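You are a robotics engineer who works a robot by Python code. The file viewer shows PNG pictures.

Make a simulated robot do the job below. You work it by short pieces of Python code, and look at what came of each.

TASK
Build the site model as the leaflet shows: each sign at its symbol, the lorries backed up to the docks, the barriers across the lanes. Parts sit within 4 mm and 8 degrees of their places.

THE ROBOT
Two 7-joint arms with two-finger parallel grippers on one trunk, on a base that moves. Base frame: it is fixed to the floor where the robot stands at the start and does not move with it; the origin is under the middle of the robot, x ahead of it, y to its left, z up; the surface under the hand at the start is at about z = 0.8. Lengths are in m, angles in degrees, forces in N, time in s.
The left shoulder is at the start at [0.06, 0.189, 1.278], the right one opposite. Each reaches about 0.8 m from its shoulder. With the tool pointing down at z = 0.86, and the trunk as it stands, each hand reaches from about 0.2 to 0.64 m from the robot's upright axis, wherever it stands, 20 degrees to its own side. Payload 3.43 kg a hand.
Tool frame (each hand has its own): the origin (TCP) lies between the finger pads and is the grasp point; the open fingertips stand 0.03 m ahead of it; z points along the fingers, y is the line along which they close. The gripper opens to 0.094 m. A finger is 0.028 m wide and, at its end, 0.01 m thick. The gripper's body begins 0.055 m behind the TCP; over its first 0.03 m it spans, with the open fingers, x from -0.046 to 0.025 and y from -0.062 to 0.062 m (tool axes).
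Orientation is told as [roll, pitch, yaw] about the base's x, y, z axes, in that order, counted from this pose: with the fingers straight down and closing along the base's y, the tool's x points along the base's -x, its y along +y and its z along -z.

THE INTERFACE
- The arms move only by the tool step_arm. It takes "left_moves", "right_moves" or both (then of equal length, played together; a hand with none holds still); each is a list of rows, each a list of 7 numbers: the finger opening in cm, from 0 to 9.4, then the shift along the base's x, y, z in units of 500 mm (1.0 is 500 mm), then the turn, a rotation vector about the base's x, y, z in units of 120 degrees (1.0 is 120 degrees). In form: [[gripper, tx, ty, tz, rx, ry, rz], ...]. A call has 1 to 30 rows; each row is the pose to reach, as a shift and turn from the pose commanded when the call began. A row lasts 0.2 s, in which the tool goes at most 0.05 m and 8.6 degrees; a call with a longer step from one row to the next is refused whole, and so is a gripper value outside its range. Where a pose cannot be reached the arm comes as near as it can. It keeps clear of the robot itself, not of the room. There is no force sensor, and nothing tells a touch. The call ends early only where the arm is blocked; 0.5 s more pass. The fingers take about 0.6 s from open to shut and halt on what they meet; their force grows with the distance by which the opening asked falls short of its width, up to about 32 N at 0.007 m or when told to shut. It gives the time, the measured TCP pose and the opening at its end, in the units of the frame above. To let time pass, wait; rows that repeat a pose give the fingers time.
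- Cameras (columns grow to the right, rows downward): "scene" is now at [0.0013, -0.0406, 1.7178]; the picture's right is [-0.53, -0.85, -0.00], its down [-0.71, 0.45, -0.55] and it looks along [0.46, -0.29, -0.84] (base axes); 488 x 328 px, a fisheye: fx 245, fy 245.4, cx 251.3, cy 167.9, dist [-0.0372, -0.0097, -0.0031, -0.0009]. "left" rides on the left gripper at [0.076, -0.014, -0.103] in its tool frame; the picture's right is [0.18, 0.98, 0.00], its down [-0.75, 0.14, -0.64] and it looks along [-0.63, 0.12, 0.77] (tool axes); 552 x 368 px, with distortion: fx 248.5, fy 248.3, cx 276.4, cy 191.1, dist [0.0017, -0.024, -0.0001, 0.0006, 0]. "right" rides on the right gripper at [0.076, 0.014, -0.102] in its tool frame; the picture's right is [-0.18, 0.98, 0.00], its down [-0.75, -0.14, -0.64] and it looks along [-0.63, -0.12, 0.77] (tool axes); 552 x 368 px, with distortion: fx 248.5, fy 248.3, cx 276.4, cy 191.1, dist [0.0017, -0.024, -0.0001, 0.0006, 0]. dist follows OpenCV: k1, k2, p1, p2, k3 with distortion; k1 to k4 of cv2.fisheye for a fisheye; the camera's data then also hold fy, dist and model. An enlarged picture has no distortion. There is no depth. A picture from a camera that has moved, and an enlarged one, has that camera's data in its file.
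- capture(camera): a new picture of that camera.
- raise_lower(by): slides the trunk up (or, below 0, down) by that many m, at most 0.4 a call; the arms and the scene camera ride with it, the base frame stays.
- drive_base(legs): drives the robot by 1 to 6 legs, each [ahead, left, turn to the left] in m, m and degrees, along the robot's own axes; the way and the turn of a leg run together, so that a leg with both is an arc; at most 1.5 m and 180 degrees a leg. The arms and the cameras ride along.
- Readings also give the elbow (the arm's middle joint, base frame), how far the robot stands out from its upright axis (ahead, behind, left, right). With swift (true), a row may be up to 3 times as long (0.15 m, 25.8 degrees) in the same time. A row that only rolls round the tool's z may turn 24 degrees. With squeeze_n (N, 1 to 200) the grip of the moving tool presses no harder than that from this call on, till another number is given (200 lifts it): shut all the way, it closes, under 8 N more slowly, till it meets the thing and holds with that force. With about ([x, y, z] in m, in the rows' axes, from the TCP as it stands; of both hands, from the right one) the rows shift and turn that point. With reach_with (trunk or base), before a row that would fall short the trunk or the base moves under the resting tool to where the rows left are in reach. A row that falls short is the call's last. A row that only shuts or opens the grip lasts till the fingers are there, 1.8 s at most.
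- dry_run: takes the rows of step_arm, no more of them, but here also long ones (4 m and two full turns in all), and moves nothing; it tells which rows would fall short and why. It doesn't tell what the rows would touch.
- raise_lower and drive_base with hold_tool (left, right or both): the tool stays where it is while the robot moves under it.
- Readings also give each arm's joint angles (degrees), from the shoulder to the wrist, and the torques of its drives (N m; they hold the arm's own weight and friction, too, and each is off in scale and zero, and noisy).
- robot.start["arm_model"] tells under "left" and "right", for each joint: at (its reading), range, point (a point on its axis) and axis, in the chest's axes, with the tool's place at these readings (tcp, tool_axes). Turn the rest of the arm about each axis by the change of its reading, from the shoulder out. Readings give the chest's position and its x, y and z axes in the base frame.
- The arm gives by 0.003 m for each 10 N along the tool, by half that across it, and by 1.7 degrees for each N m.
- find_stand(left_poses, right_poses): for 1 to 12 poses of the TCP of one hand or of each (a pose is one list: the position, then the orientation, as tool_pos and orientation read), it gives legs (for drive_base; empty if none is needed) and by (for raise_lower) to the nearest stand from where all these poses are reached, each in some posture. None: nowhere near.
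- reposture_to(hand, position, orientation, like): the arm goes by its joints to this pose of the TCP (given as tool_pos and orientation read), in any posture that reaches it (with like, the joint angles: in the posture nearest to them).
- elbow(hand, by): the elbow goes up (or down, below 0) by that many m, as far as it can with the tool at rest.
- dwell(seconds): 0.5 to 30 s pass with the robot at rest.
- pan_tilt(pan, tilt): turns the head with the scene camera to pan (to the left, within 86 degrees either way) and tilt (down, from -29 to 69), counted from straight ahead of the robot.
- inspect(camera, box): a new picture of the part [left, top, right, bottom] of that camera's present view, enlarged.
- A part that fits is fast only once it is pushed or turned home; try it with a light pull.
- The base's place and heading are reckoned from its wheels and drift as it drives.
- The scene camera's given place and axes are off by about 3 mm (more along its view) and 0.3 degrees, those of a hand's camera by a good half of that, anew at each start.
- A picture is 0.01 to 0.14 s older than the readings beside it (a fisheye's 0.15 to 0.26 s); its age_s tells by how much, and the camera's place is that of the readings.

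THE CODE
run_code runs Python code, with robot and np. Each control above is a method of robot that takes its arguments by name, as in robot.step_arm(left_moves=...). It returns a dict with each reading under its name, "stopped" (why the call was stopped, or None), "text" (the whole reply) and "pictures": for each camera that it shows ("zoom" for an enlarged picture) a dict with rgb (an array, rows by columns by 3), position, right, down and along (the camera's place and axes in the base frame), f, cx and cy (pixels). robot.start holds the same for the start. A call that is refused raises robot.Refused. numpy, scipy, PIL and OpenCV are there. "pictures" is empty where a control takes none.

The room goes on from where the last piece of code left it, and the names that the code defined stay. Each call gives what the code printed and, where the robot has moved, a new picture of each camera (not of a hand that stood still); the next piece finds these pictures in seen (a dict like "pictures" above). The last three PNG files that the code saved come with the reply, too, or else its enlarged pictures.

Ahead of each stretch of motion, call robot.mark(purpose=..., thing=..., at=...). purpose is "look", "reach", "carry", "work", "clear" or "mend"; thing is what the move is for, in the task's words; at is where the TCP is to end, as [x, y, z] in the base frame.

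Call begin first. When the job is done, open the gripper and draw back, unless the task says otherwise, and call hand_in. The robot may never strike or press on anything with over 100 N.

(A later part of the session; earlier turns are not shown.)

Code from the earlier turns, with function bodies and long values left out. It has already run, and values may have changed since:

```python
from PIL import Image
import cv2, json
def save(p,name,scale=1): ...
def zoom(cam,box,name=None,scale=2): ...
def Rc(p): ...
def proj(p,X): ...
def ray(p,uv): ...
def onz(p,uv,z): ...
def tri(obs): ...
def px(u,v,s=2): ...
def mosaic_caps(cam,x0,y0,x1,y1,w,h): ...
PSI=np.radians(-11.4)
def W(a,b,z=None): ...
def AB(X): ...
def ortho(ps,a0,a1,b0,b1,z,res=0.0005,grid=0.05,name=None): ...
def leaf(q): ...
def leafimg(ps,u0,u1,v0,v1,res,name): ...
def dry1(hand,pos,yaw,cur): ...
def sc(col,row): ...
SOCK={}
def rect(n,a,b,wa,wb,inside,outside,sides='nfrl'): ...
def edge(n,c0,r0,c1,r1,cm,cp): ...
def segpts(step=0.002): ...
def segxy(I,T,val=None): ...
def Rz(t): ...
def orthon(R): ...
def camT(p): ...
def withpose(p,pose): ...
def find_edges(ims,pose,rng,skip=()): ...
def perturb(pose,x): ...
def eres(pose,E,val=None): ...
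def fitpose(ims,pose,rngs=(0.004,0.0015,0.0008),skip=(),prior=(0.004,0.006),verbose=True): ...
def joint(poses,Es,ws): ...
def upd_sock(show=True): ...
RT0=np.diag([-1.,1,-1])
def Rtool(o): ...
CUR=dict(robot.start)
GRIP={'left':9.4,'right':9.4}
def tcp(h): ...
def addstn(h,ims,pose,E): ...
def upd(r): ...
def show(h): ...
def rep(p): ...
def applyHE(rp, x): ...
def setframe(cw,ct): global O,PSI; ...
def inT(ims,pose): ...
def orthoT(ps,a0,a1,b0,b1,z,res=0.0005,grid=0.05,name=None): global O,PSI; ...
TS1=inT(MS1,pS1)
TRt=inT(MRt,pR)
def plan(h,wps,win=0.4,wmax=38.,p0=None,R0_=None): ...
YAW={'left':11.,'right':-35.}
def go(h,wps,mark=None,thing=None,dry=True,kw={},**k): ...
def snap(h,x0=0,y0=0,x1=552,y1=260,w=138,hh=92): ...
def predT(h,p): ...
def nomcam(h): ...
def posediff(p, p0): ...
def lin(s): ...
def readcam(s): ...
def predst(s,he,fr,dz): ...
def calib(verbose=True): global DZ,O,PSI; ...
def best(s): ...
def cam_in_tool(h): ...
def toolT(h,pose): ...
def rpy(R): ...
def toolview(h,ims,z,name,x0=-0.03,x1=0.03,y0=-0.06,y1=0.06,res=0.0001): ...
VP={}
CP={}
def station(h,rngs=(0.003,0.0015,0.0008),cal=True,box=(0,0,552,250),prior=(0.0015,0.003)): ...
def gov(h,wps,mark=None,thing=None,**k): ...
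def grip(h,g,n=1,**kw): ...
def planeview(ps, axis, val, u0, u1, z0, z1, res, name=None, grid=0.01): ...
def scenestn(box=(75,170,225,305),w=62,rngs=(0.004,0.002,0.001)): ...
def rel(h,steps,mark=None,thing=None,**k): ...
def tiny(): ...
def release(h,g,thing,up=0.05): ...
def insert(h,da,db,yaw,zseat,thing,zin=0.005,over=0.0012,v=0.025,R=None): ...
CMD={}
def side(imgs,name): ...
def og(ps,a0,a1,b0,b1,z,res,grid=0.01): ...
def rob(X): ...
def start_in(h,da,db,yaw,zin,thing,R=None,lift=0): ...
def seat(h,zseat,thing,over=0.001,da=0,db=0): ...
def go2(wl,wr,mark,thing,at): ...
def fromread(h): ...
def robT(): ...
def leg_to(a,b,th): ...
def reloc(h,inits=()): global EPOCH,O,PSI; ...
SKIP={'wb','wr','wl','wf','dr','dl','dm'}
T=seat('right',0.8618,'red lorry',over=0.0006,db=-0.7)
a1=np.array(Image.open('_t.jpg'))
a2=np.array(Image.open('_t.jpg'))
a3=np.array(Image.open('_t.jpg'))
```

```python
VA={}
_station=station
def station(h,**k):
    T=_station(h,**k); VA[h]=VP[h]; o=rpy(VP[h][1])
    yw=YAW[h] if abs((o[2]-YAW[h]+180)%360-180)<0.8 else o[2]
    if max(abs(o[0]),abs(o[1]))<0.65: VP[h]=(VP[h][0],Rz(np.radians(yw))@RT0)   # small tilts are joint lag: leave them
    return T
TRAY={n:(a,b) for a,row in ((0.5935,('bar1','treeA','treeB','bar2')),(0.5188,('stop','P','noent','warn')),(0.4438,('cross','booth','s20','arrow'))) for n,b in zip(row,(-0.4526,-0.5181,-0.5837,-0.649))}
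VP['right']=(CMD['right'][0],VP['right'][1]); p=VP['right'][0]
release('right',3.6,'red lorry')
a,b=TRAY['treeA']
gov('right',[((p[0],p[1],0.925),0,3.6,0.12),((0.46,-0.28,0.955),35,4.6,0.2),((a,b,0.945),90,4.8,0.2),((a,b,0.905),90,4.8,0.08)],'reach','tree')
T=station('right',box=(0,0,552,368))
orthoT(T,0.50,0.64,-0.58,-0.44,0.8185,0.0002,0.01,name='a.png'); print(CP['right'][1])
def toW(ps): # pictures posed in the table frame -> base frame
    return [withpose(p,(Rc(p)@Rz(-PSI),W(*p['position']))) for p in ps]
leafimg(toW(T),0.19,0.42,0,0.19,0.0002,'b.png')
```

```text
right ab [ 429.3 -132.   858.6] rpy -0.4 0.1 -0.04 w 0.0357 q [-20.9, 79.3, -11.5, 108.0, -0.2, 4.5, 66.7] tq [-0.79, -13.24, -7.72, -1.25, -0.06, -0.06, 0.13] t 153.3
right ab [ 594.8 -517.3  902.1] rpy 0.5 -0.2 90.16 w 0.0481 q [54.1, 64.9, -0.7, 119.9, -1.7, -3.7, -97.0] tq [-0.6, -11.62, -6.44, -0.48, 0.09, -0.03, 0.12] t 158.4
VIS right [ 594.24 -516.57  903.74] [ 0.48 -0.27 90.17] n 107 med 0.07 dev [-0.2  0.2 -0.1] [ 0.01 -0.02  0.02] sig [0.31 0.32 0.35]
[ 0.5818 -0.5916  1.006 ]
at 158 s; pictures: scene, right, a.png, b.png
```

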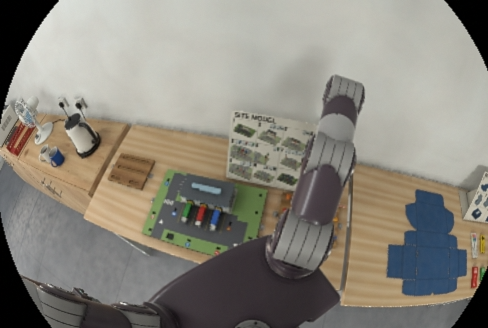

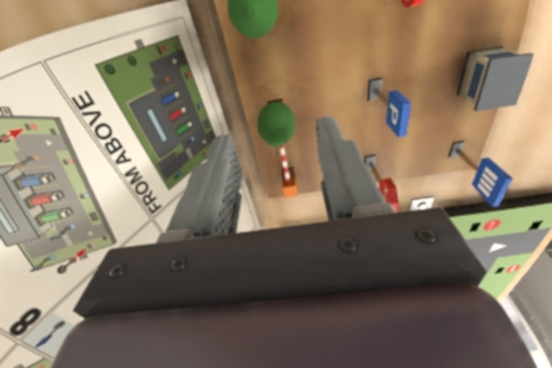

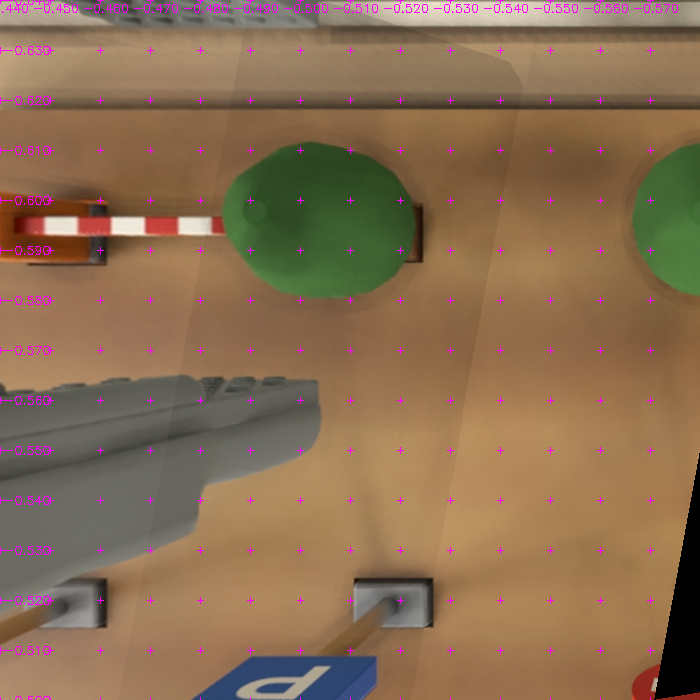

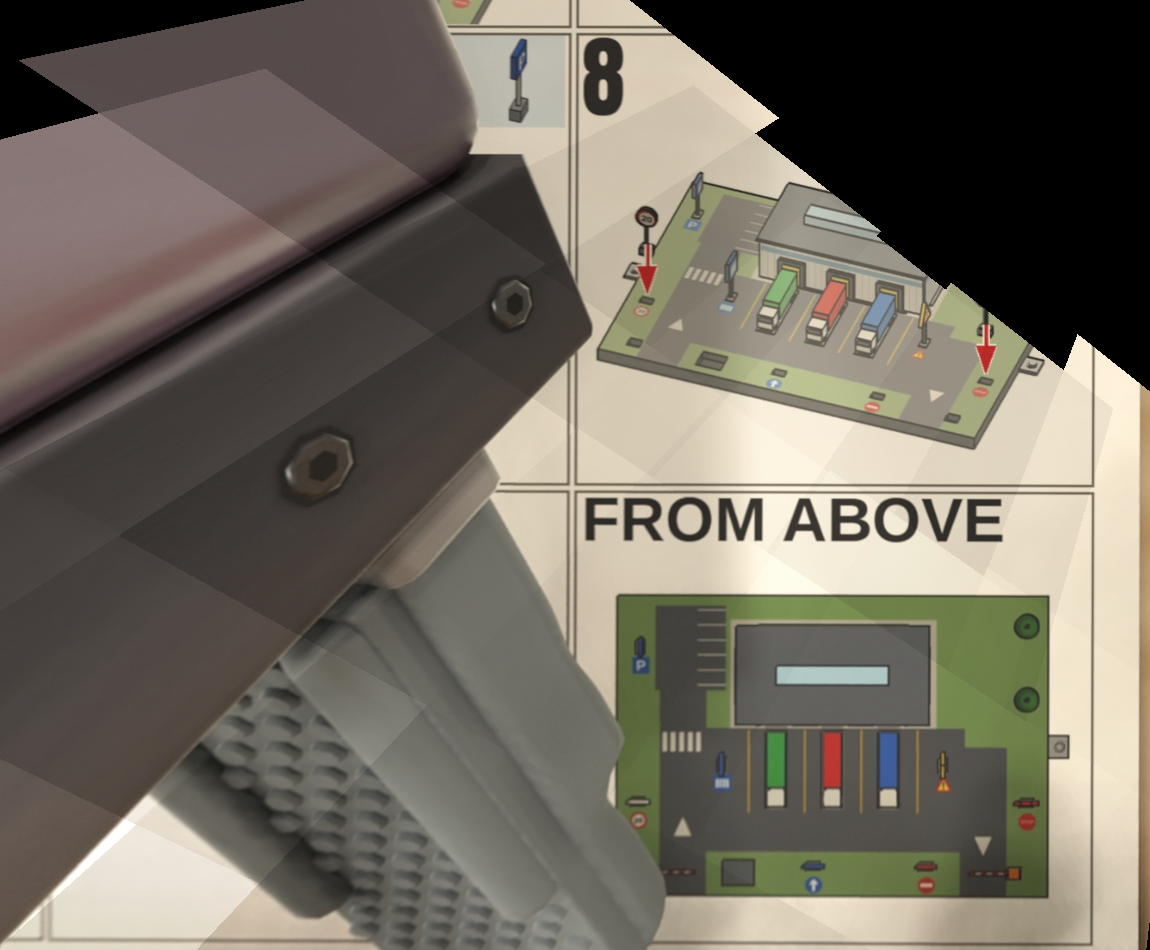

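```python
TRAY={n:(a,b) for a,row in ((0.5938,('bar1','treeA','treeB','bar2')),(0.5191,('stop','P','noent','warn')),(0.4442,('cross','booth','s20','arrow'))) for n,b in zip(row,(-0.4531,-0.5186,-0.5841,-0.6496))}
def footview(h,T,z,sock,half=0.018,res=0.00007,shrink=0.0007,c=None):
    a,b,wa,wb=SOCK[sock]
    if c is not None: a,b=c
    img=orthoT(T,a-half,a+half,b-half,b+half,z,res,0).copy()
    def P(x,y): return (int(round((b+half-y)/res)),int(round((a+half-x)/res)))
    ha,hb=(wa-shrink)/2,(wb-shrink)/2
    for sa in (-1,1):
        for sb in (-1,1):
            cv2.line(img,P(a+sa*ha,b+sb*(hb+0.0012)),P(a+sa*ha,b+sb*(hb+0.0045)),(255,0,255),1)
            cv2.line(img,P(a+sa*(ha+0.0012),b+sb*hb),P(a+sa*(ha+0.0045),b+sb*hb),(255,0,255),1)
    cv2.putText(img,'z=%.4f %.2fmm/px box cols %d-%d rows %d-%d'%(z,res*1000,P(a,b+hb)[0],P(a,b-hb)[0],P(a+ha,b)[1],P(a-ha,b)[1]),(4,14),0,0.45,(255,255,0),1)
    return img
def brighten(i,g=0.7): return (255*(i/255.)**g).astype(np.uint8)
a,b=TRAY['treeA']
gov('right',[((a,b,0.888),90,4.4,0.05),((a,b,0.866),90,4.2,0.06)],'reach','tree')
grip('right',0)
T=station('right',box=(0,0,552,330)); zg=VP['right'][0][2]; pg=VP['right'][0].copy()
i0=footview('right',T,0.8185,'tree1',c=(a,b))
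s=SOCK['tree1']
gov('right',[((pg[0],pg[1],zg+0.018),90,0,0.05),((pg[0],pg[1],zg+0.055),90,0,0.11),((s[0],s[1],zg+0.055),90,0,0.16),((s[0],s[1],zg+0.016),90,0,0.06)],'carry','tree')
SKIP|={'tree1'}
T=station('right',box=(0,0,552,330)); zt=VP['right'][0][2]-zg+0.8185
side([brighten(i0),brighten(footview('right',T,zt,'tree1')),brighten(footview('right',T,zt-0.012,'tree1'))],'a.png'); print(CP['right'][1])
```

```text
right ab [ 594.6 -519.5  865.1] rpy 0.5 -0.2 90.26 w 0.0422 q [54.4, 71.0, 0.7, 114.7, -1.5, -6.1, -97.6] tq [-0.01, -11.95, -6.55, 0.09, 0.08, -0.01, 0.14] t 160.2
right ab [ 594.2 -519.5  865. ] rpy 0.5 -0.2 90.26 w 0.0245 q [54.4, 71.0, 0.7, 114.7, -1.1, -6.1, -98.0] tq [-0.28, -11.94, -6.64, 0.1, 0.06, 0.05, 0.17] t 160.8
VIS right [ 592.93 -519.07  867.53] [ 0.38 -0.24 90.17] n 90 med 0.10 dev [-0.5  0.5  0.2] [ 0.01 -0.05 -0.08] sig [0.32 0.36 0.34]
right ab [ 582.9 -338.7  882.4] rpy 0.6 -0.1 90.24 w 0.0245 q [22.0, 69.0, -0.7, 114.8, -7.3, -2.7, -59.5] tq [0.04, -11.64, -7.12, -1.07, 0.12, 0.0, 0.14] t 164.1
VIS right [ 582.42 -338.53  883.66] [ 0.47 -0.13 90.22] n 245 med 0.05 dev [-0.1 -0.5 -0.4] [-0.02 -0.06 -0.03] sig [0.15 0.11 0.15]
[ 0.57   -0.4133  0.9861]
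at 164 s; pictures: scene, right, a.png
```

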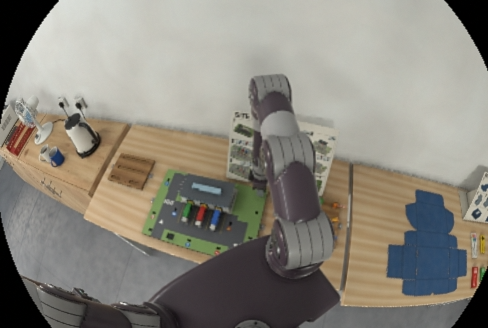

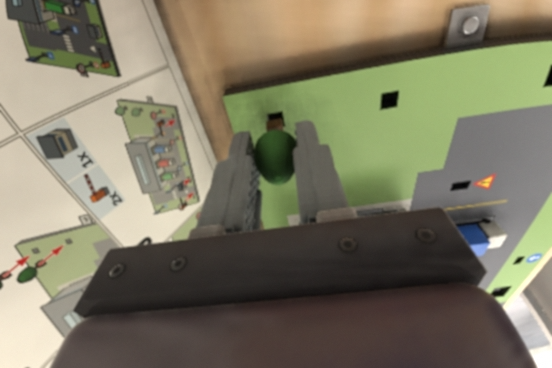

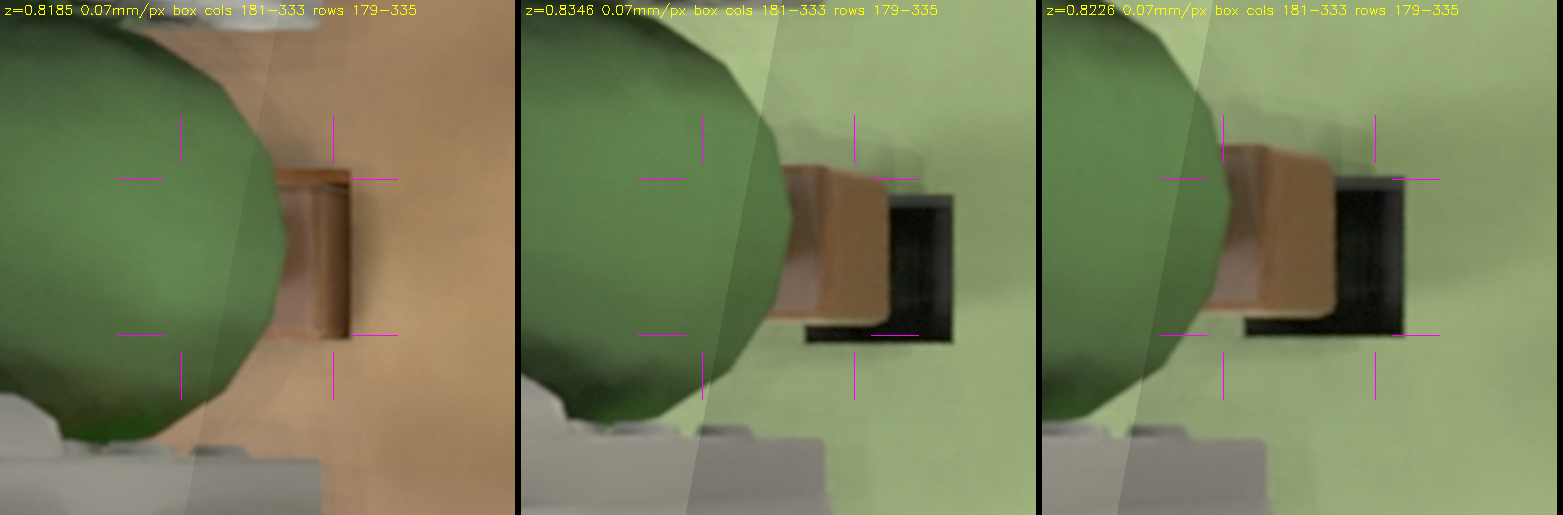

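```python
T=start_in('right',-1.2,-0.7,90,0.875,'tree')
zt=VP['right'][0][2]-zg+0.8185
side([brighten(footview('right',T,0.819,'tree1',half=0.014))],'a.png')
```

```text
right ab [ 582.  -339.6  873.1] rpy 0.5 -0.1 90.24 w 0.0245 q [22.1, 70.0, -0.1, 113.7, -5.5, -3.4, -61.3] tq [-0.33, -11.15, -7.01, -1.0, 0.04, -0.1, 0.1] t 165.6
VIS right [ 581.44 -339.62  876.05] [ 0.42 -0.17 90.23] n 146 med 0.04 dev [ 0.6 -0.4  0.6] [ 0.05  0.01 -0.02] sig [0.15 0.15 0.17]
actual-asked mm [ 0.22 -0.4   1.05]
at 166 s; pictures: scene, right, a.png
```

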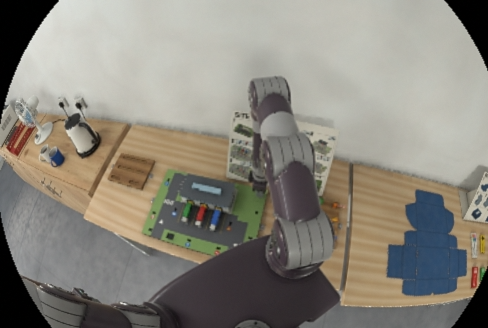

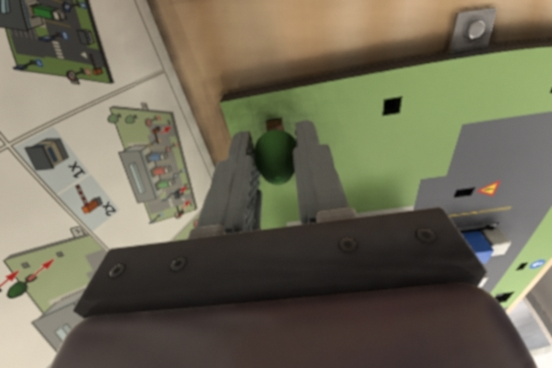

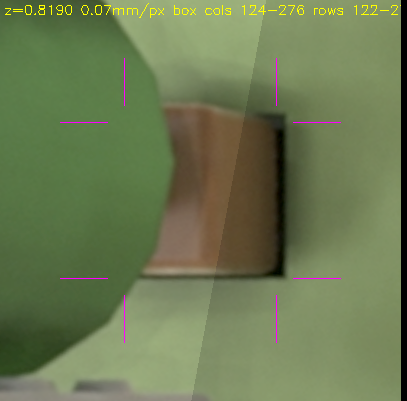

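```python
def lower(h,z,thing,da=0,db=0,v=0.02):
    p,R=CMD[h]; VP[h]=CMD[h]
    gov(h,[((p[0]+da/1000,p[1]+db/1000,z),R,GRIP[h],v)],'carry',thing)
    CMD[h]=VP[h]; T=station(h,box=(0,0,552,250)); e=1000*(VP[h][0]-CMD[h][0]); print('actual-asked mm',e.round(2)); return T,e[2]
T,e=lower('right',0.871,'tree')
ii=[brighten(footview('right',T,0.819,'tree1',half=0.014))]
if e<2.0:
    T,e=lower('right',0.863,'tree'); ii.append(brighten(footview('right',T,0.819,'tree1',half=0.014)))
side(ii,'a.png')
```

```text
right ab [ 582.3 -339.4  868.5] rpy 0.5 0.1 90.13 w 0.0245 q [21.9, 70.7, 0.3, 112.8, -3.1, -3.4, -63.5] tq [-1.77, -11.89, -7.63, -1.3, -0.07, -0.27, 0.13] t 166.5
VIS right [ 581.34 -339.5   870.98] [ 0.49  0.03 90.16] n 126 med 0.04 dev [-0.  -0.1  0.2] [0.08 0.03 0.01] sig [0.14 0.14 0.23]
actual-asked mm [ 0.12 -0.28 -0.02]
right ab [ 582.2 -339.7  865.3] rpy 0.4 0.1 90.13 w 0.0245 q [22.0, 71.6, 0.3, 111.8, -2.8, -3.3, -63.8] tq [-1.93, -9.37, -6.01, -2.25, 0.09, -0.41, 0.06] t 167.4
VIS right [ 581.9  -339.38  867.01] [ 0.43  0.02 90.14] n 120 med 0.04 dev [ 0.5 -0.1 -0.5] [ 0.03  0.   -0.01] sig [0.15 0.14 0.24]
actual-asked mm [ 0.68 -0.16  4.01]
at 167 s; pictures: scene, right, a.png
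```

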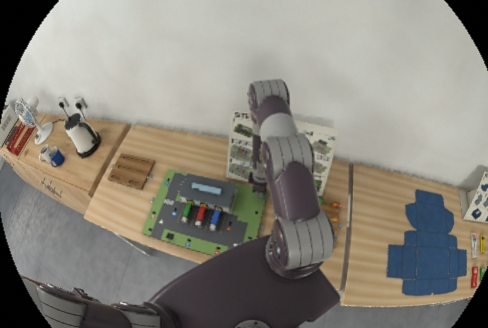

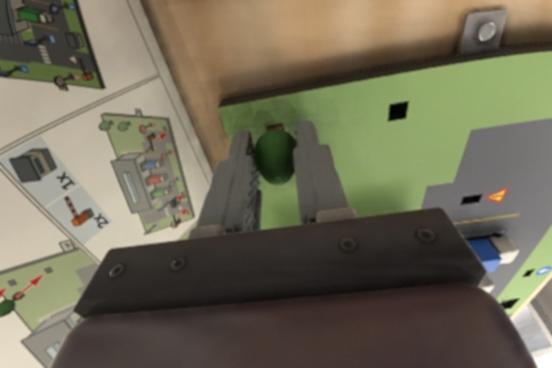

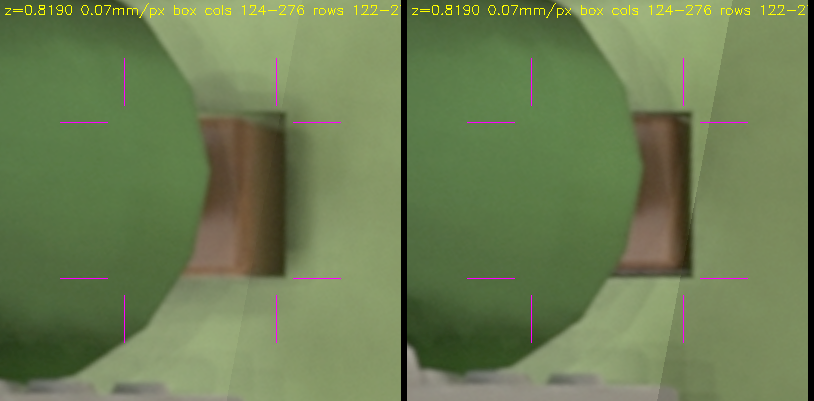

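```python
def letgo(h,g,thing):
    # take the load off while the fingers open
    p,R=CMD[h]; up=max(0,VP[h][0][2]-p[2]); VP[h]=CMD[h]
    robot.mark(purpose='clear',thing=thing,at=[round(float(v),4) for v in W(p[0],p[1],p[2]+0.06)])
    rows=[[GRIP[h],0,0,2*up,0,0,0]] if up>0.0015 else []
    u=up if up>0.0015 else 0
    r=upd(robot.step_arm(**{h+'_moves':rows+[[g,0,0,2*u,0,0,0]]})); GRIP[h]=g; VP[h]=(p+[0,0,u],R); show(h)
letgo('right',4.2,'tree'); p=VP['right'][0]
a,b=TRAY['treeB']
gov('right',[((p[0],p[1],0.925),90,4.2,0.11),((a,b,0.925),90,4.2,0.2),((a,b,0.8665),90,4.2,0.08)],'reach','tree')
T=station('right',box=(0,0,552,330))
side([brighten(footview('right',T,0.8185,'tree1',c=(a,b),half=0.03,res=0.00012))],'a.png')
```

```text
right ab [ 582.7 -339.8  864.9] rpy 0.4 0.1 90.13 w 0.0415 q [21.9, 71.3, 0.5, 112.2, -2.8, -3.7, -63.8] tq [-0.54, -11.91, -7.17, -0.89, -0.08, 0.03, 0.14] t 168.3
right ab [ 593.1 -585.2  863.1] rpy 0.5 0.0 90.13 w 0.0415 q [65.6, 67.1, 9.3, 105.8, 0.5, -1.8, -110.7] tq [-0.25, -12.23, -7.59, -0.28, 0.13, -0.06, 0.08] t 171.6
VIS right [ 594.03 -584.83  865.78] [ 0.4  -0.16 90.15] n 41 med 0.12 dev [0.2 0.1 0.7] [ 0.1  -0.03  0.01] sig [0.43 0.48 0.41]
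at 172 s; pictures: scene, right, a.png
```

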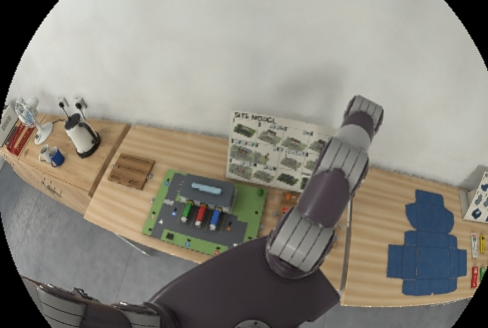

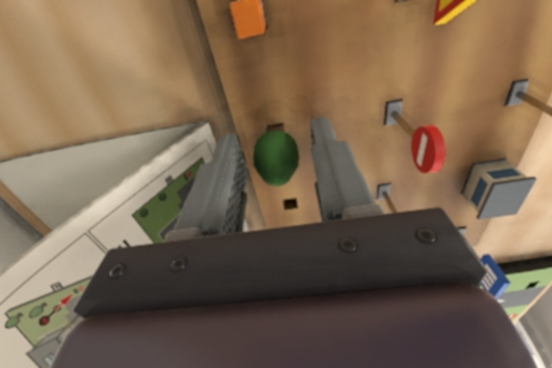

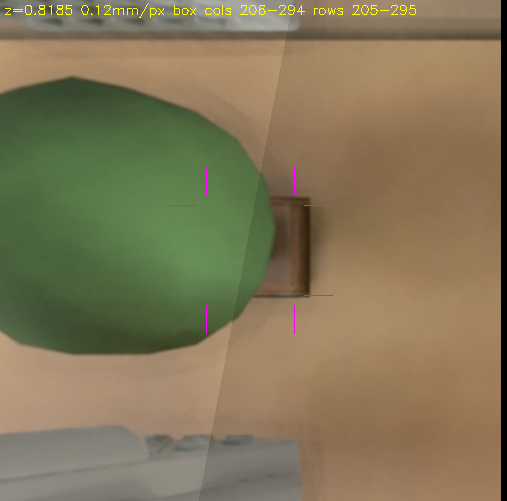

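```python
grip('right',0); pg=VP['right'][0].copy(); zg=pg[2]
s=SOCK['tree2']; SKIP|={'tree2'}
gov('right',[((pg[0],pg[1],zg+0.018),90,0,0.05),((pg[0],pg[1],zg+0.075),90,0,0.12),((s[0],s[1]+0.0003,zg+0.075),90,0,0.18),((s[0],s[1]+0.0003,zg+0.0135),90,0,0.07)],'carry','tree')
T=station('right',box=(0,0,552,330)); zb=VP['right'][0][2]-zg+0.810
side([brighten(footview('right',T,zb,'tree2',half=0.014))],'a.png'); print(CP['right'][1])
```

```text
right ab [ 594.5 -584.9  864.5] rpy 0.5 0.0 90.14 w 0.0242 q [65.5, 67.0, 9.2, 105.8, 0.9, -1.7, -111.0] tq [-0.41, -11.64, -7.49, -1.09, 0.1, 0.05, 0.06] t 172.2
right ab [ 502.2 -338.4  876. ] rpy 0.5 0.0 90.14 w 0.0242 q [15.3, 62.0, 15.5, 119.3, -1.2, -16.5, -58.8] tq [0.19, -10.28, -5.7, 1.22, 0.12, -0.01, 0.09] t 176.8
VIS right [ 503.04 -339.68  879.1 ] [ 0.45 -0.08 90.17] n 158 med 0.02 dev [ 0.7 -0.6  0.4] [ 0.04 -0.08  0.04] sig [0.16 0.16 0.17]
[ 0.4906 -0.4145  0.9817]
at 177 s; pictures: scene, right, a.png
```

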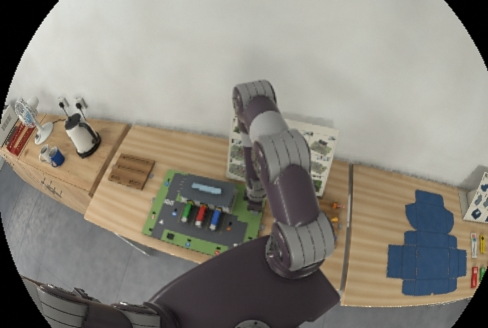

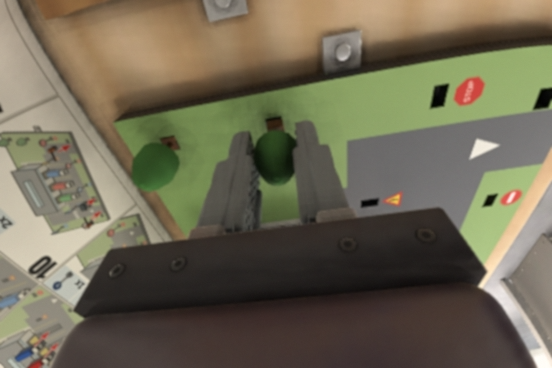

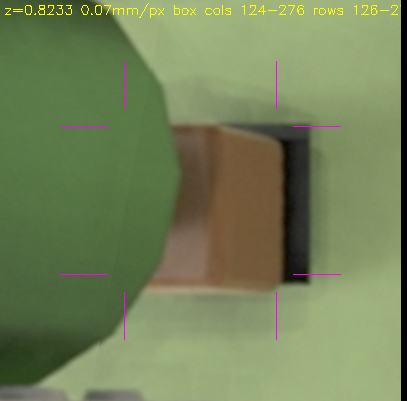

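```python
def put(h,da,db,yaw,zseat,thing,sock,zin=0.0045,half=0.014):
    T=start_in(h,da,db,yaw,zseat+zin,thing); e=1000*(VP[h][0][2]-CMD[h][0][2])
    ii=[brighten(footview(h,T,0.819,sock,half=half,res=half/170))]
    if e<1.6:
        T,e=lower(h,zseat-0.0012,thing); ii.append(brighten(footview(h,T,0.819,sock,half=half,res=half/170)))
        print('above seat by %.1f'%(1000*(VP[h][0][2]-zseat)))
    side(ii,'a.png'); return T
T=put('right',1.0,0.5,90,zg,'tree','tree2')
```

```text
right ab [ 504.8 -340.   867.9] rpy 0.4 0.0 90.14 w 0.0242 q [15.2, 63.7, 15.8, 117.6, -1.0, -16.8, -58.8] tq [0.03, -10.34, -5.26, 2.04, -0.08, -0.01, 0.14] t 178.3
VIS right [ 503.81 -339.41  869.81] [ 0.39 -0.09 90.14] n 143 med 0.03 dev [-0.   0.3 -0.4] [ 0.07 -0.03 -0.02] sig [0.16 0.16 0.19]
actual-asked mm [-0.23 -0.23 -0.47]
right ab [ 504.8 -339.2  863.2] rpy 0.5 0.2 90.14 w 0.0242 q [15.0, 64.5, 15.7, 116.8, -0.6, -16.6, -59.1] tq [-0.84, -10.11, -6.02, -0.06, -0.04, -0.25, 0.09] t 179.3
VIS right [ 504.02 -339.09  865.49] [ 0.53  0.11 90.15] n 125 med 0.03 dev [-0.5 -0.1  0.3] [-0.01  0.03  0.  ] sig [0.16 0.16 0.2 ]
actual-asked mm [-0.01  0.09  0.91]
above seat by -0.3
at 179 s; pictures: scene, right, a.png
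```

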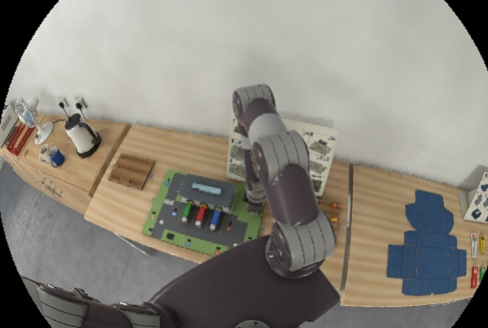

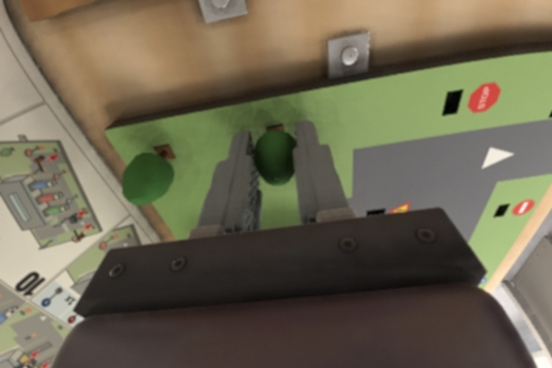

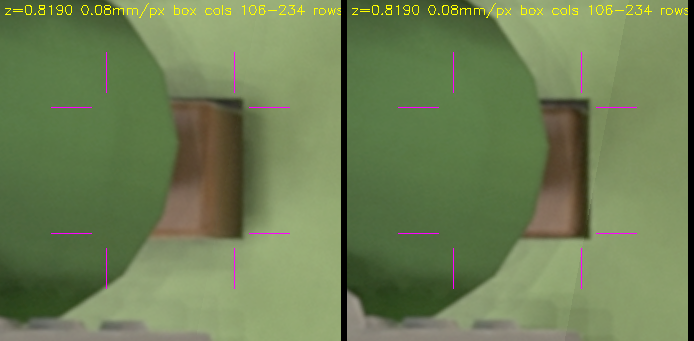

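```python
def emu(Sx,th,seq):
    # express table poses for a stand (right shoulder Sx, heading th) in the present robot frame, and dry-run them
    ax=np.array(Sx)-Rz(np.radians(th))[:2,:2]@[0.0587,-0.189]; x,y,hd=CUR['robot x, y, heading']; p,R=tcp('right'); rows=[]
    y0=CUR['right_orientation'][2]
    for a,b,z,yw in seq:
        q=Rz(np.radians(hd-th))[:2,:2]@(np.array([a,b])-ax)+[x,y]
        rows.append([3.,*map(float,2*(np.r_[q,z]-p)),0,0,float((yw-th+hd-y0)/120)])
    t=robot.dry_run(right_moves=rows)['text']; return 'ok' if 'would fall short' not in t else t[:230]
for Sx,th in (((0.20,-0.305),65),((0.19,-0.30),62)):
    print(Sx,th)
    mid=(0.45,-0.3,0.96,90)
    for n,yw,z in (('bar2',-90,0.855),('arrow',90,0.88),('warn',90,0.88)):
        a,b=TRAY[n]; print(' tray',n,emu(Sx,th,[(0.45,-0.3,0.96,0 if yw<0 else 90),(a,b,0.95,yw),(a,b,z,yw)]))
    for n,yw,z,zc in (('P',0,0.88,0.96),('s20',90,0.88,0.96),('noent',90,0.88,0.93),('arrow',90,0.88,0.95),('barR',90,0.855,0.93),('barL',90,0.855,0.94),('booth',90,0.86,0.94),('stop',90,0.88,0.95)):
        a,b=SOCK[n][:2]; print(' plate',n,emu(Sx,th,[mid,(a+0.04,b,0.96,yw),(a,b,zc,yw),(a,b,z,yw)]))
```

```text
(0.2, -0.305) 65
 tray bar2 ok
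 tray arrow ok
 tray warn ok
 plate P ok
 plate s20 ok
 plate noent ok
 plate arrow ok
 plate barR ok
 plate barL ok
 plate booth ok
 plate stop ok
(0.19, -0.3) 62
 tray bar2 ok
 tray arrow ok
 tray warn ok
 plate P ok
 plate s20 ok
 plate noent ok
 plate arrow ok
 plate barR ok
 plate barL ok
 plate booth ok
 plate stop ok
at 179 s; pictures: scene
```

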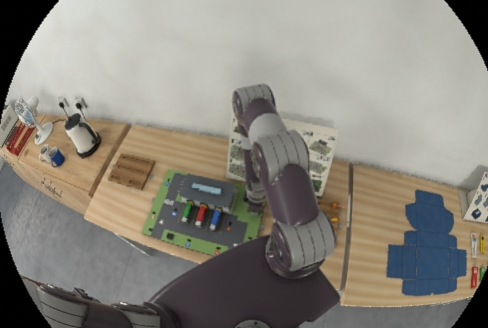

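```python
lp=robot.capture(camera='left')['pictures']['left']
print('box',AB(onz(lp,[(425,208),(483,210)],0)),'box top?',AB(onz(lp,[(520,275),(470,315)],0.6)),'leg',AB(onz(lp,[(490,25)],0)),AB(onz(lp,[(551,45)],0.5)))
save(lp,'a.png',1.3)
letgo('right',4.2,'tree'); p=VP['right'][0]
gov('right',[((p[0],p[1],0.925),90,4.0,0.11),((0.495,-0.38,0.965),90,3.0,0.14)],'clear','tree')
T=station('right',box=(0,0,552,250)); keep=CP['right']; print(leg_to(0.0,-0.2695,63))
```

```text
box [[-1.0054  1.0792  0.    ]
 [-1.3966  1.096   0.    ]] box top? [[-1.07    0.8915  0.6   ]
 [-1.0396  1.2568  0.6   ]] leg [[-0.8934  0.082   0.    ]] [[-0.7095  0.0631  0.5   ]]
right ab [ 504.7 -339.5  863.4] rpy 0.5 0.2 90.14 w 0.0414 q [14.8, 64.6, 15.7, 116.6, -0.3, -16.4, -59.2] tq [0.17, -11.12, -5.33, 1.68, -0.07, 0.01, 0.15] t 179.8
right ab [ 496.  -380.1  963.3] rpy 0.2 0.1 90.34 w 0.0296 q [22.6, 44.2, 15.8, 134.2, -0.3, -14.0, -67.1] tq [-0.5, -8.82, -5.99, 0.83, 0.14, 0.05, 0.08] t 181.9
VIS right [ 495.25 -380.08  965.69] [ 0.2   0.   90.28] n 147 med 0.04 dev [-0.8 -0.4  0.1] [ 0.05 -0.01 -0.03] sig [0.28 0.21 0.31]
[0.032, 0.1515, 17.5]
at 182 s; pictures: scene, right, a.png
```

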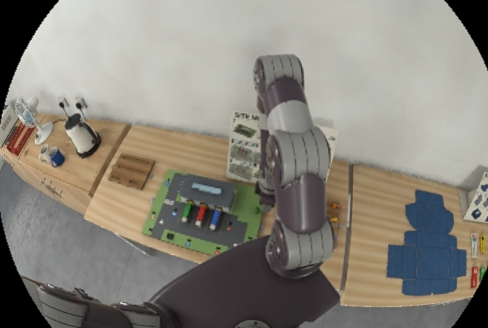

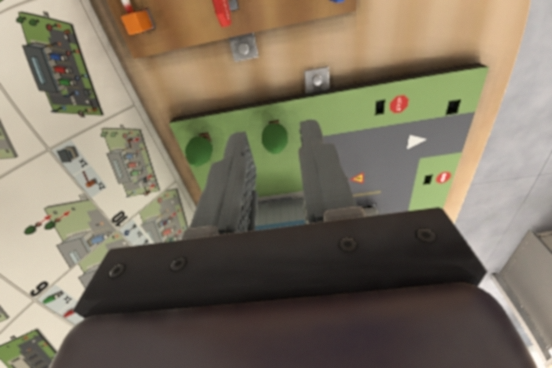

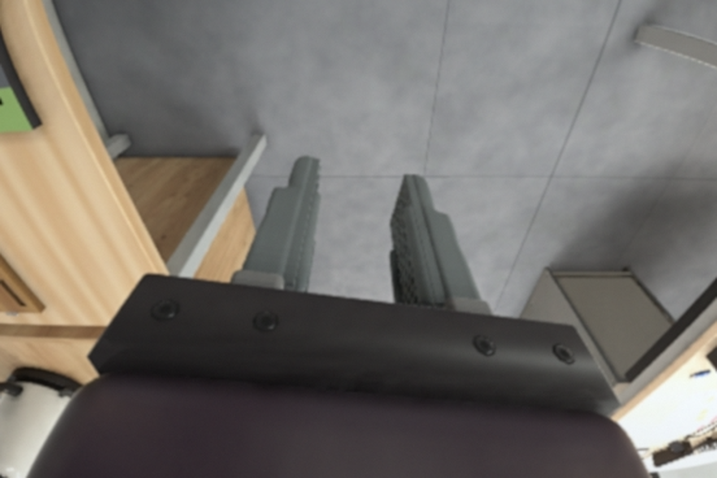

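```python
robot.mark(purpose='reach',thing='warning sign',at=[round(float(v),4) for v in W(*TRAY['warn'],0.885)])
r=upd(robot.drive_base(legs=[leg_to(0.0,-0.2695,63)],hold_tool='right')); print(r['text'].split('\n')[-2:])
T=reloc('right',[keep])
a,b=TRAY['warn']
gov('right',[((a,b+0.02,0.955),90,2.6,0.2),((a,b,0.94),90,2.6,0.1),((a,b,0.918),90,2.6,0.06)],'reach','warning sign')
T=station('right',box=(0,0,552,330))
orthoT(T,0.42,0.62,-0.68,-0.54,0.8185,0.00025,0.01,name='a.png'); print(CP['right'][1])
```

```text
['chest axes: [[0.6358, 0.7719, 0.0001], [-0.7719, 0.6358, 0.0005], [0.0003, -0.0003, 1.0]]', 'head pan, tilt: [-32.3, 56.8]']
[145, 145]
frame O [14.99 -8.96] psi -12.64 dz -1.46 tilt [-0.094  0.106  0.   ]
HE {'left': [0.53, 0.79, 0.65, -0.06, 0.04, 0.091], 'right': [-0.42, 1.27, 1.26, -0.082, 0.074, 0.043]} dz -1.64 O [14.9  -8.94] psi -12.658
VIS [ 496.66 -381.45  965.43] [ 0.43 -0.15 90.56] robot (array([-0.0009, -0.2681]), np.float64(63.25770270595399))
right ab [ 519.3 -649.2  916. ] rpy 0.1 -0.2 90.16 w 0.0268 q [110.5, 72.6, -1.2, 79.8, 0.2, 29.0, -137.6] tq [-0.24, -14.63, -10.24, -4.62, -0.02, 0.01, 0.13] t 188.9
VIS right [ 519.42 -648.59  917.62] [ 0.09 -0.24 90.17] n 0 med 0.00 dev [-0.  0.  0.] [ 0.  0. -0.] sig [0.7 0.7 0.7]
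[ 0.5062 -0.7237  1.0199]
at 189 s; pictures: scene, right, left, a.png
```

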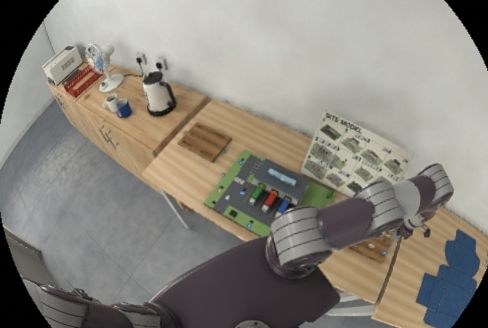

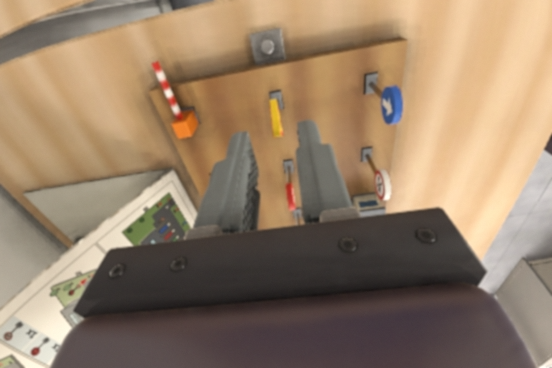

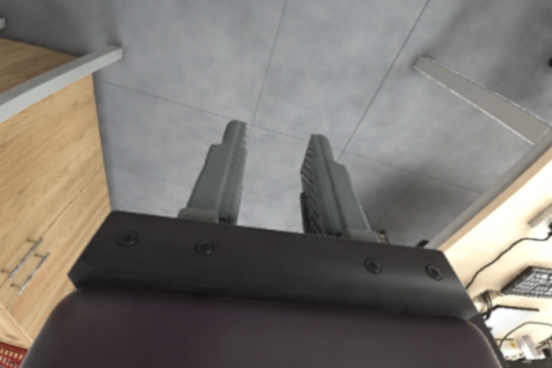

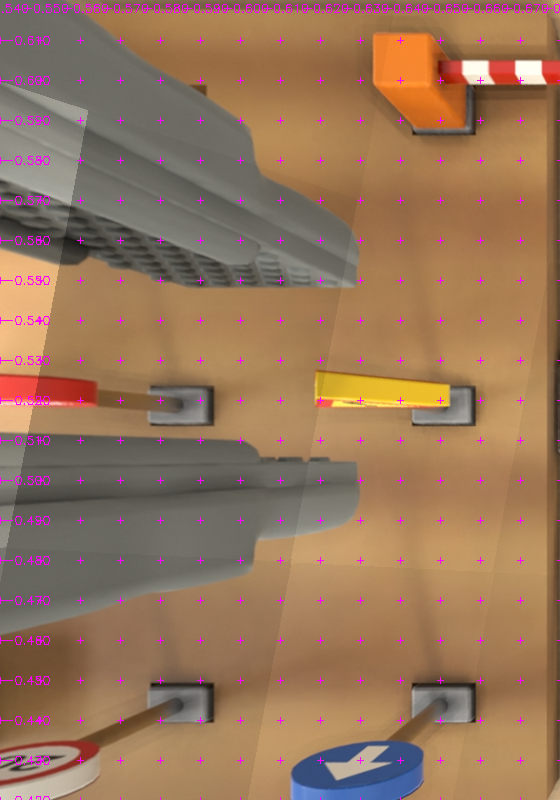

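```python
def pickdown(h,a,b,z,yaw,thing,g=2.0):
    p=VP[h][0]
    gov(h,[((a,b,p[2]-0.008),yaw,GRIP[h],0.04),((a,b,z),yaw,g,0.06)],'reach',thing)
    grip(h,0)
def grasped(h,name,c):
    T=station(h,box=(0,0,552,330)); return brighten(footview(h,T,0.8185,name,c=c,half=0.014,res=0.00008)),VP[h][0].copy()
pickdown('right',0.5186,-0.6509,0.884,90,'warning sign')
SOCK['trayfoot']=[0,0,0.0094,0.0154]
i0,pg=grasped('right','trayfoot',(0.5186,-0.6509)); zg=pg[2]
s=SOCK['warn']; SKIP|={'warn'}
gov('right',[((pg[0],pg[1],zg+0.016),90,0,0.05),((pg[0],pg[1],zg+0.085),90,0,0.13),((0.45,-0.36,zg+0.085),25,0,0.22),((s[0],s[1],zg+0.06),0,0,0.16),((s[0],s[1],zg+0.0135),0,0,0.07)],'carry','warning sign')
T=station('right',box=(0,0,552,330)); zb=VP['right'][0][2]-zg+0.810
side([i0,brighten(footview('right',T,zb,'warn',half=0.014,res=0.00006))],'a.png'); print(CP['right'][1])
```

```text
right ab [ 517.6 -650.3  881.3] rpy 0.2 -0.2 90.16 w 0.0202 q [110.7, 78.0, -0.7, 75.2, 0.2, 27.7, -137.8] tq [-0.08, -14.92, -10.42, -4.22, 0.02, -0.03, 0.13] t 190.7
right ab [ 517.7 -650.2  881.4] rpy -0.2 0.2 90.16 w 0.0034 q [110.6, 77.6, -0.5, 75.7, 0.1, 26.8, -137.7] tq [0.16, -14.36, -10.67, -4.6, -0.02, 0.12, 0.11] t 191.3
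VIS right [ 517.03 -649.69  883.54] [-0.21  0.16 90.17] n 0 med 0.00 dev [0. 0. 0.] [0. 0. 0.] sig [0.7 0.7 0.7]
right ab [ 437.  -251.8  896.4] rpy 0.1 0.4 -0.04 w 0.0034 q [51.8, 55.9, 21.4, 120.4, -0.6, -17.4, 11.9] tq [-0.82, -10.15, -5.96, 1.35, 0.1, 0.02, 0.07] t 196.9
VIS right [ 436.68 -251.66  898.21] [0.11 0.31 0.04] n 165 med 0.12 dev [ 0.2 -0.1  0. ] [ 0.05 -0.03 -0.  ] sig [0.25 0.18 0.09]
[ 0.3626 -0.2384  1.0012]
at 197 s; pictures: scene, right, a.png
```

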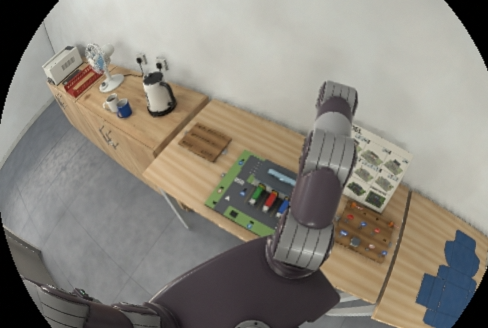

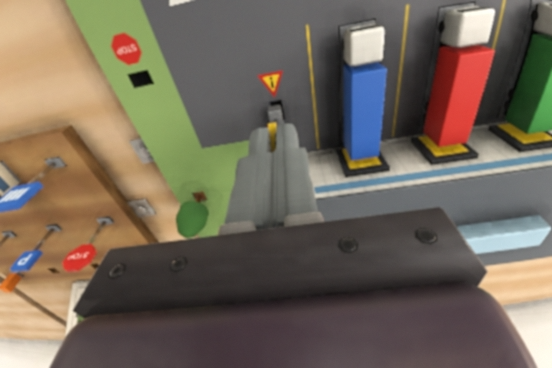

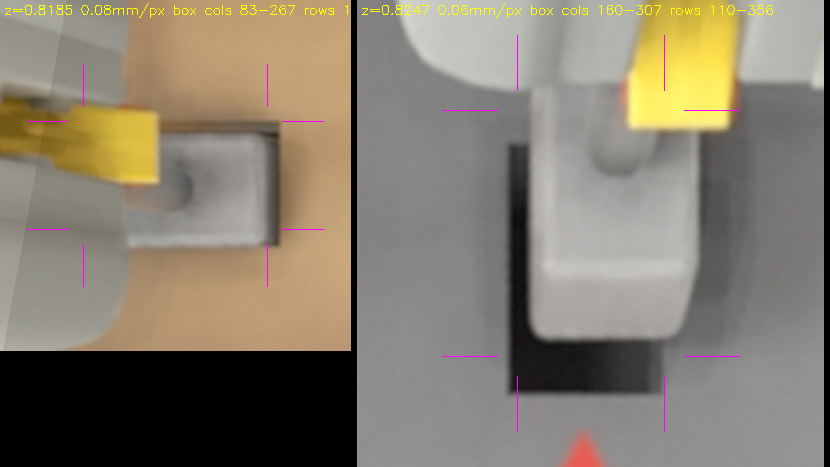

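```python
T=put('right',-0.9,1.0,0,zg+0.0005,'warning sign','warn')
```

```text
right ab [ 435.9 -250.9  886.9] rpy 0.1 0.3 -0.05 w 0.0034 q [51.5, 57.4, 22.0, 119.3, -0.5, -18.4, 12.1] tq [-0.81, -9.46, -5.05, 1.66, 0.14, 0.11, 0.14] t 198.5
VIS right [ 435.1  -250.61  889.4 ] [0.21 0.24 0.07] n 163 med 0.14 dev [-0.2 -0.1  0.5] [ 0.14 -0.04  0.08] sig [0.25 0.17 0.08]
actual-asked mm [-0.68  0.05  0.85]
right ab [ 434.1 -251.2  881.2] rpy 0.1 0.3 -0.01 w 0.0034 q [51.6, 58.5, 22.2, 118.3, -0.4, -18.9, 12.0] tq [-0.33, -9.84, -4.68, 2.7, -0.03, 0.23, 0.11] t 199.7
VIS right [ 434.92 -250.88  883.46] [0.11 0.21 0.1 ] n 152 med 0.13 dev [ 0.4 -0.2  0.2] [ 0.   -0.03  0.06] sig [0.26 0.17 0.08]
actual-asked mm [-0.86 -0.22  0.62]
above seat by -0.6
at 200 s; pictures: scene, right, a.png
```

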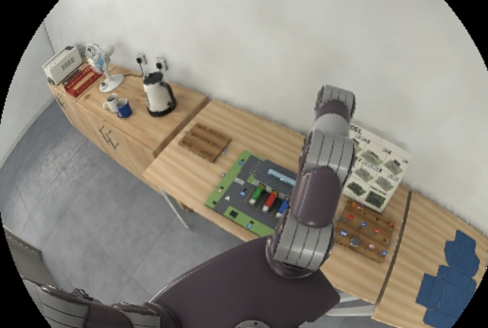

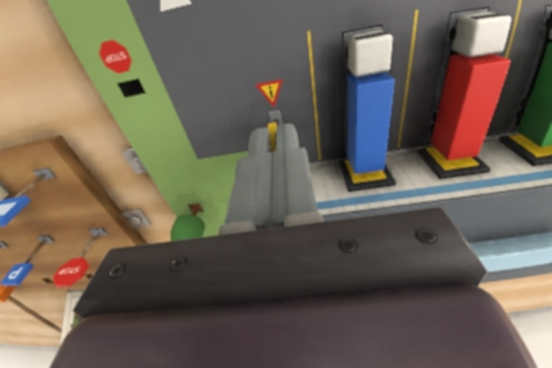

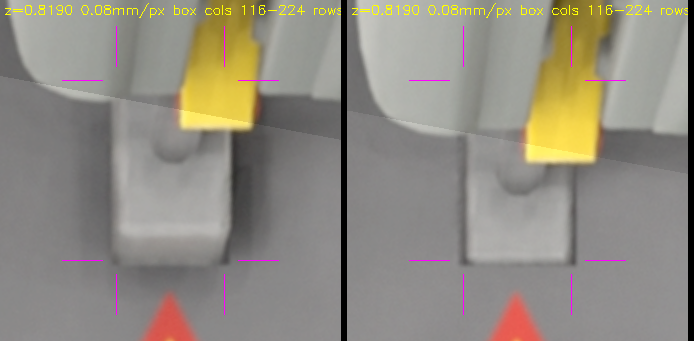

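```python
TRAY={n:(a,b) for a,row in ((0.5938,('bar1','treeA','treeB','bar2')),(0.5191,('stop','P','noent','warn')),(0.4442,('cross','booth','s20','arrow'))) for n,b in zip(row,(-0.4536,-0.5192,-0.5849,-0.6506))}
def fetch(h,name,thing,prev,yaw=90,z=0.884,g=2.4,via=(),gprev=2.4,zup=0.945,sock='trayfoot',half=0.02):
    letgo(h,gprev,prev); p=VP[h][0]; a,b=TRAY[name]
    gov(h,[((p[0],p[1],zup),YAW[h],gprev,0.12),*via,((a,b,zup),yaw,g,0.22),((a,b,z),yaw,g,0.08)],'reach',thing)
    T=station(h,box=(0,0,552,330))
    side([brighten(footview(h,T,0.8185,sock,c=(a,b),half=half,res=half/200))],'a.png'); return T
T=fetch('right','cross','crossing sign','warning sign')
```

```text
right ab [ 433.9 -250.8  880.9] rpy 0.1 0.3 0.02 w 0.024 q [51.4, 58.5, 22.2, 118.3, -0.4, -18.9, 12.0] tq [-0.4, -10.63, -5.59, 1.88, 0.1, 0.09, 0.19] t 200.6
right ab [ 443.2 -455.   882.4] rpy 0.2 0.1 90.02 w 0.024 q [95.0, 60.3, 16.9, 112.6, 1.9, -9.8, -123.6] tq [0.29, -10.72, -6.6, 0.2, 0.07, -0.04, 0.13] t 205.2
VIS right [ 442.51 -454.69  884.01] [ 0.2   0.18 89.98] n 2 med 0.98 dev [0. 0. 0.] [0. 0. 0.] sig [0.7 0.7 0.7]
at 205 s; pictures: scene, right, a.png
```

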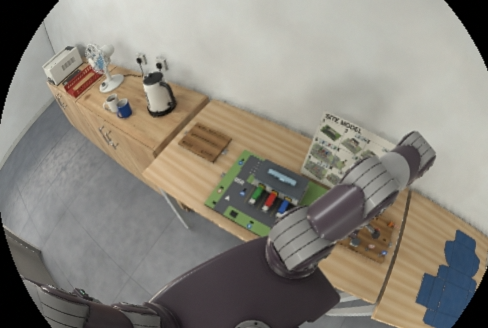

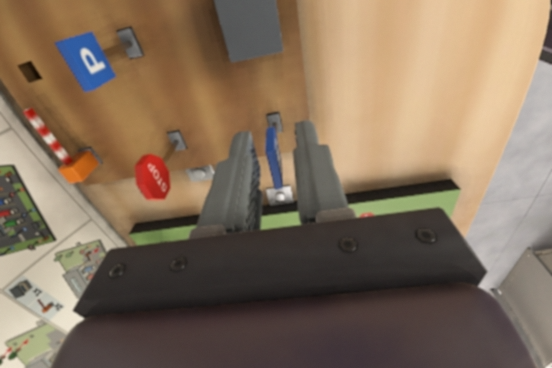

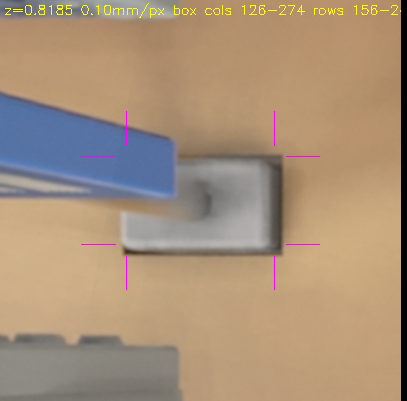

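```python
def close_on(h,c,thing):
    # centre on the part along the closing line while the fingers shut; gives the part's offset along the tool's x
    p,R=VP[h]; d=np.r_[np.array(c)-p[:2],0]; dy=(d@R[:,1])*R[:,1]; dw=Rz(PSI)@dy
    robot.mark(purpose='reach',thing=thing,at=[round(float(v),4) for v in W(*(p+dy))])
    upd(robot.step_arm(**{h+'_moves':[[GRIP[h]*0.6 if GRIP[h]<3 else GRIP[h],*map(float,2*dw),0,0,0],[0,*map(float,2*dw),0,0,0],[0,*map(float,2*dw),0,0,0]]})); GRIP[h]=0; VP[h]=(p+dy,R); show(h)
    return float(d@R[:,0])
def carry(h,sock,thing,yaw,xoff,lift=0.085,via=(),hov=0.0135,half=0.014,zfoot=0.810,res=0.00006,bias=(0,0)):
    global zg,SKIP
    pg=VP[h][0].copy(); zg=pg[2]; s=SOCK[sock]; SKIP|={sock}
    t=np.array(s[:2])-xoff*(Rz(np.radians(yaw))@RT0)[:2,0]+np.array(bias)/1000
    gov(h,[((pg[0],pg[1],zg+0.016),YAW[h],0,0.05),((pg[0],pg[1],zg+lift),YAW[h],0,0.14),*via,((t[0],t[1],zg+lift),yaw,0,0.22),((t[0],t[1],zg+0.03),yaw,0,0.12),((t[0],t[1],zg+hov),yaw,0,0.05)],'carry',thing)
    T=station(h,box=(0,0,552,330)); zb=VP[h][0][2]-zg+zfoot
    side([brighten(footview(h,T,zb,sock,half=half,res=res))],'a.png'); print('cam',CP[h][1],'kinematic guess da,db',(1000*(t-VP[h][0][:2])).round(2)); return T
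xo=close_on('right',(0.4438,-0.4538),'crossing sign')
T=carry('right','cross','crossing sign',0,xo)
```

```text
right ab [ 443.1 -454.7  880.8] rpy 0.2 0.1 90.02 w 0.0031 q [94.8, 60.3, 16.9, 112.4, 1.9, -9.6, -123.5] tq [0.06, -11.27, -6.36, -0.11, 0.01, -0.02, 0.16] t 205.8
right ab [432.4 -13.6 894.8] rpy 0.2 0.2 0.12 w 0.0031 q [12.9, 62.2, 11.3, 99.4, 2.3, 7.0, 48.1] tq [-0.4, -12.76, -8.0, -1.55, -0.04, -0.01, 0.16] t 210.5
VIS right [433.34 -13.68 897.51] [ 0.14  0.18 -0.03] n 385 med 0.07 dev [ 0.1 -0.3  0.1] [-0.08 -0.03 -0.04] sig [0.13 0.08 0.09]
cam [ 0.3591 -0.0003  1.0003] kinematic guess da,db [-0.11 -1.32]
at 211 s; pictures: scene, right, a.png
```

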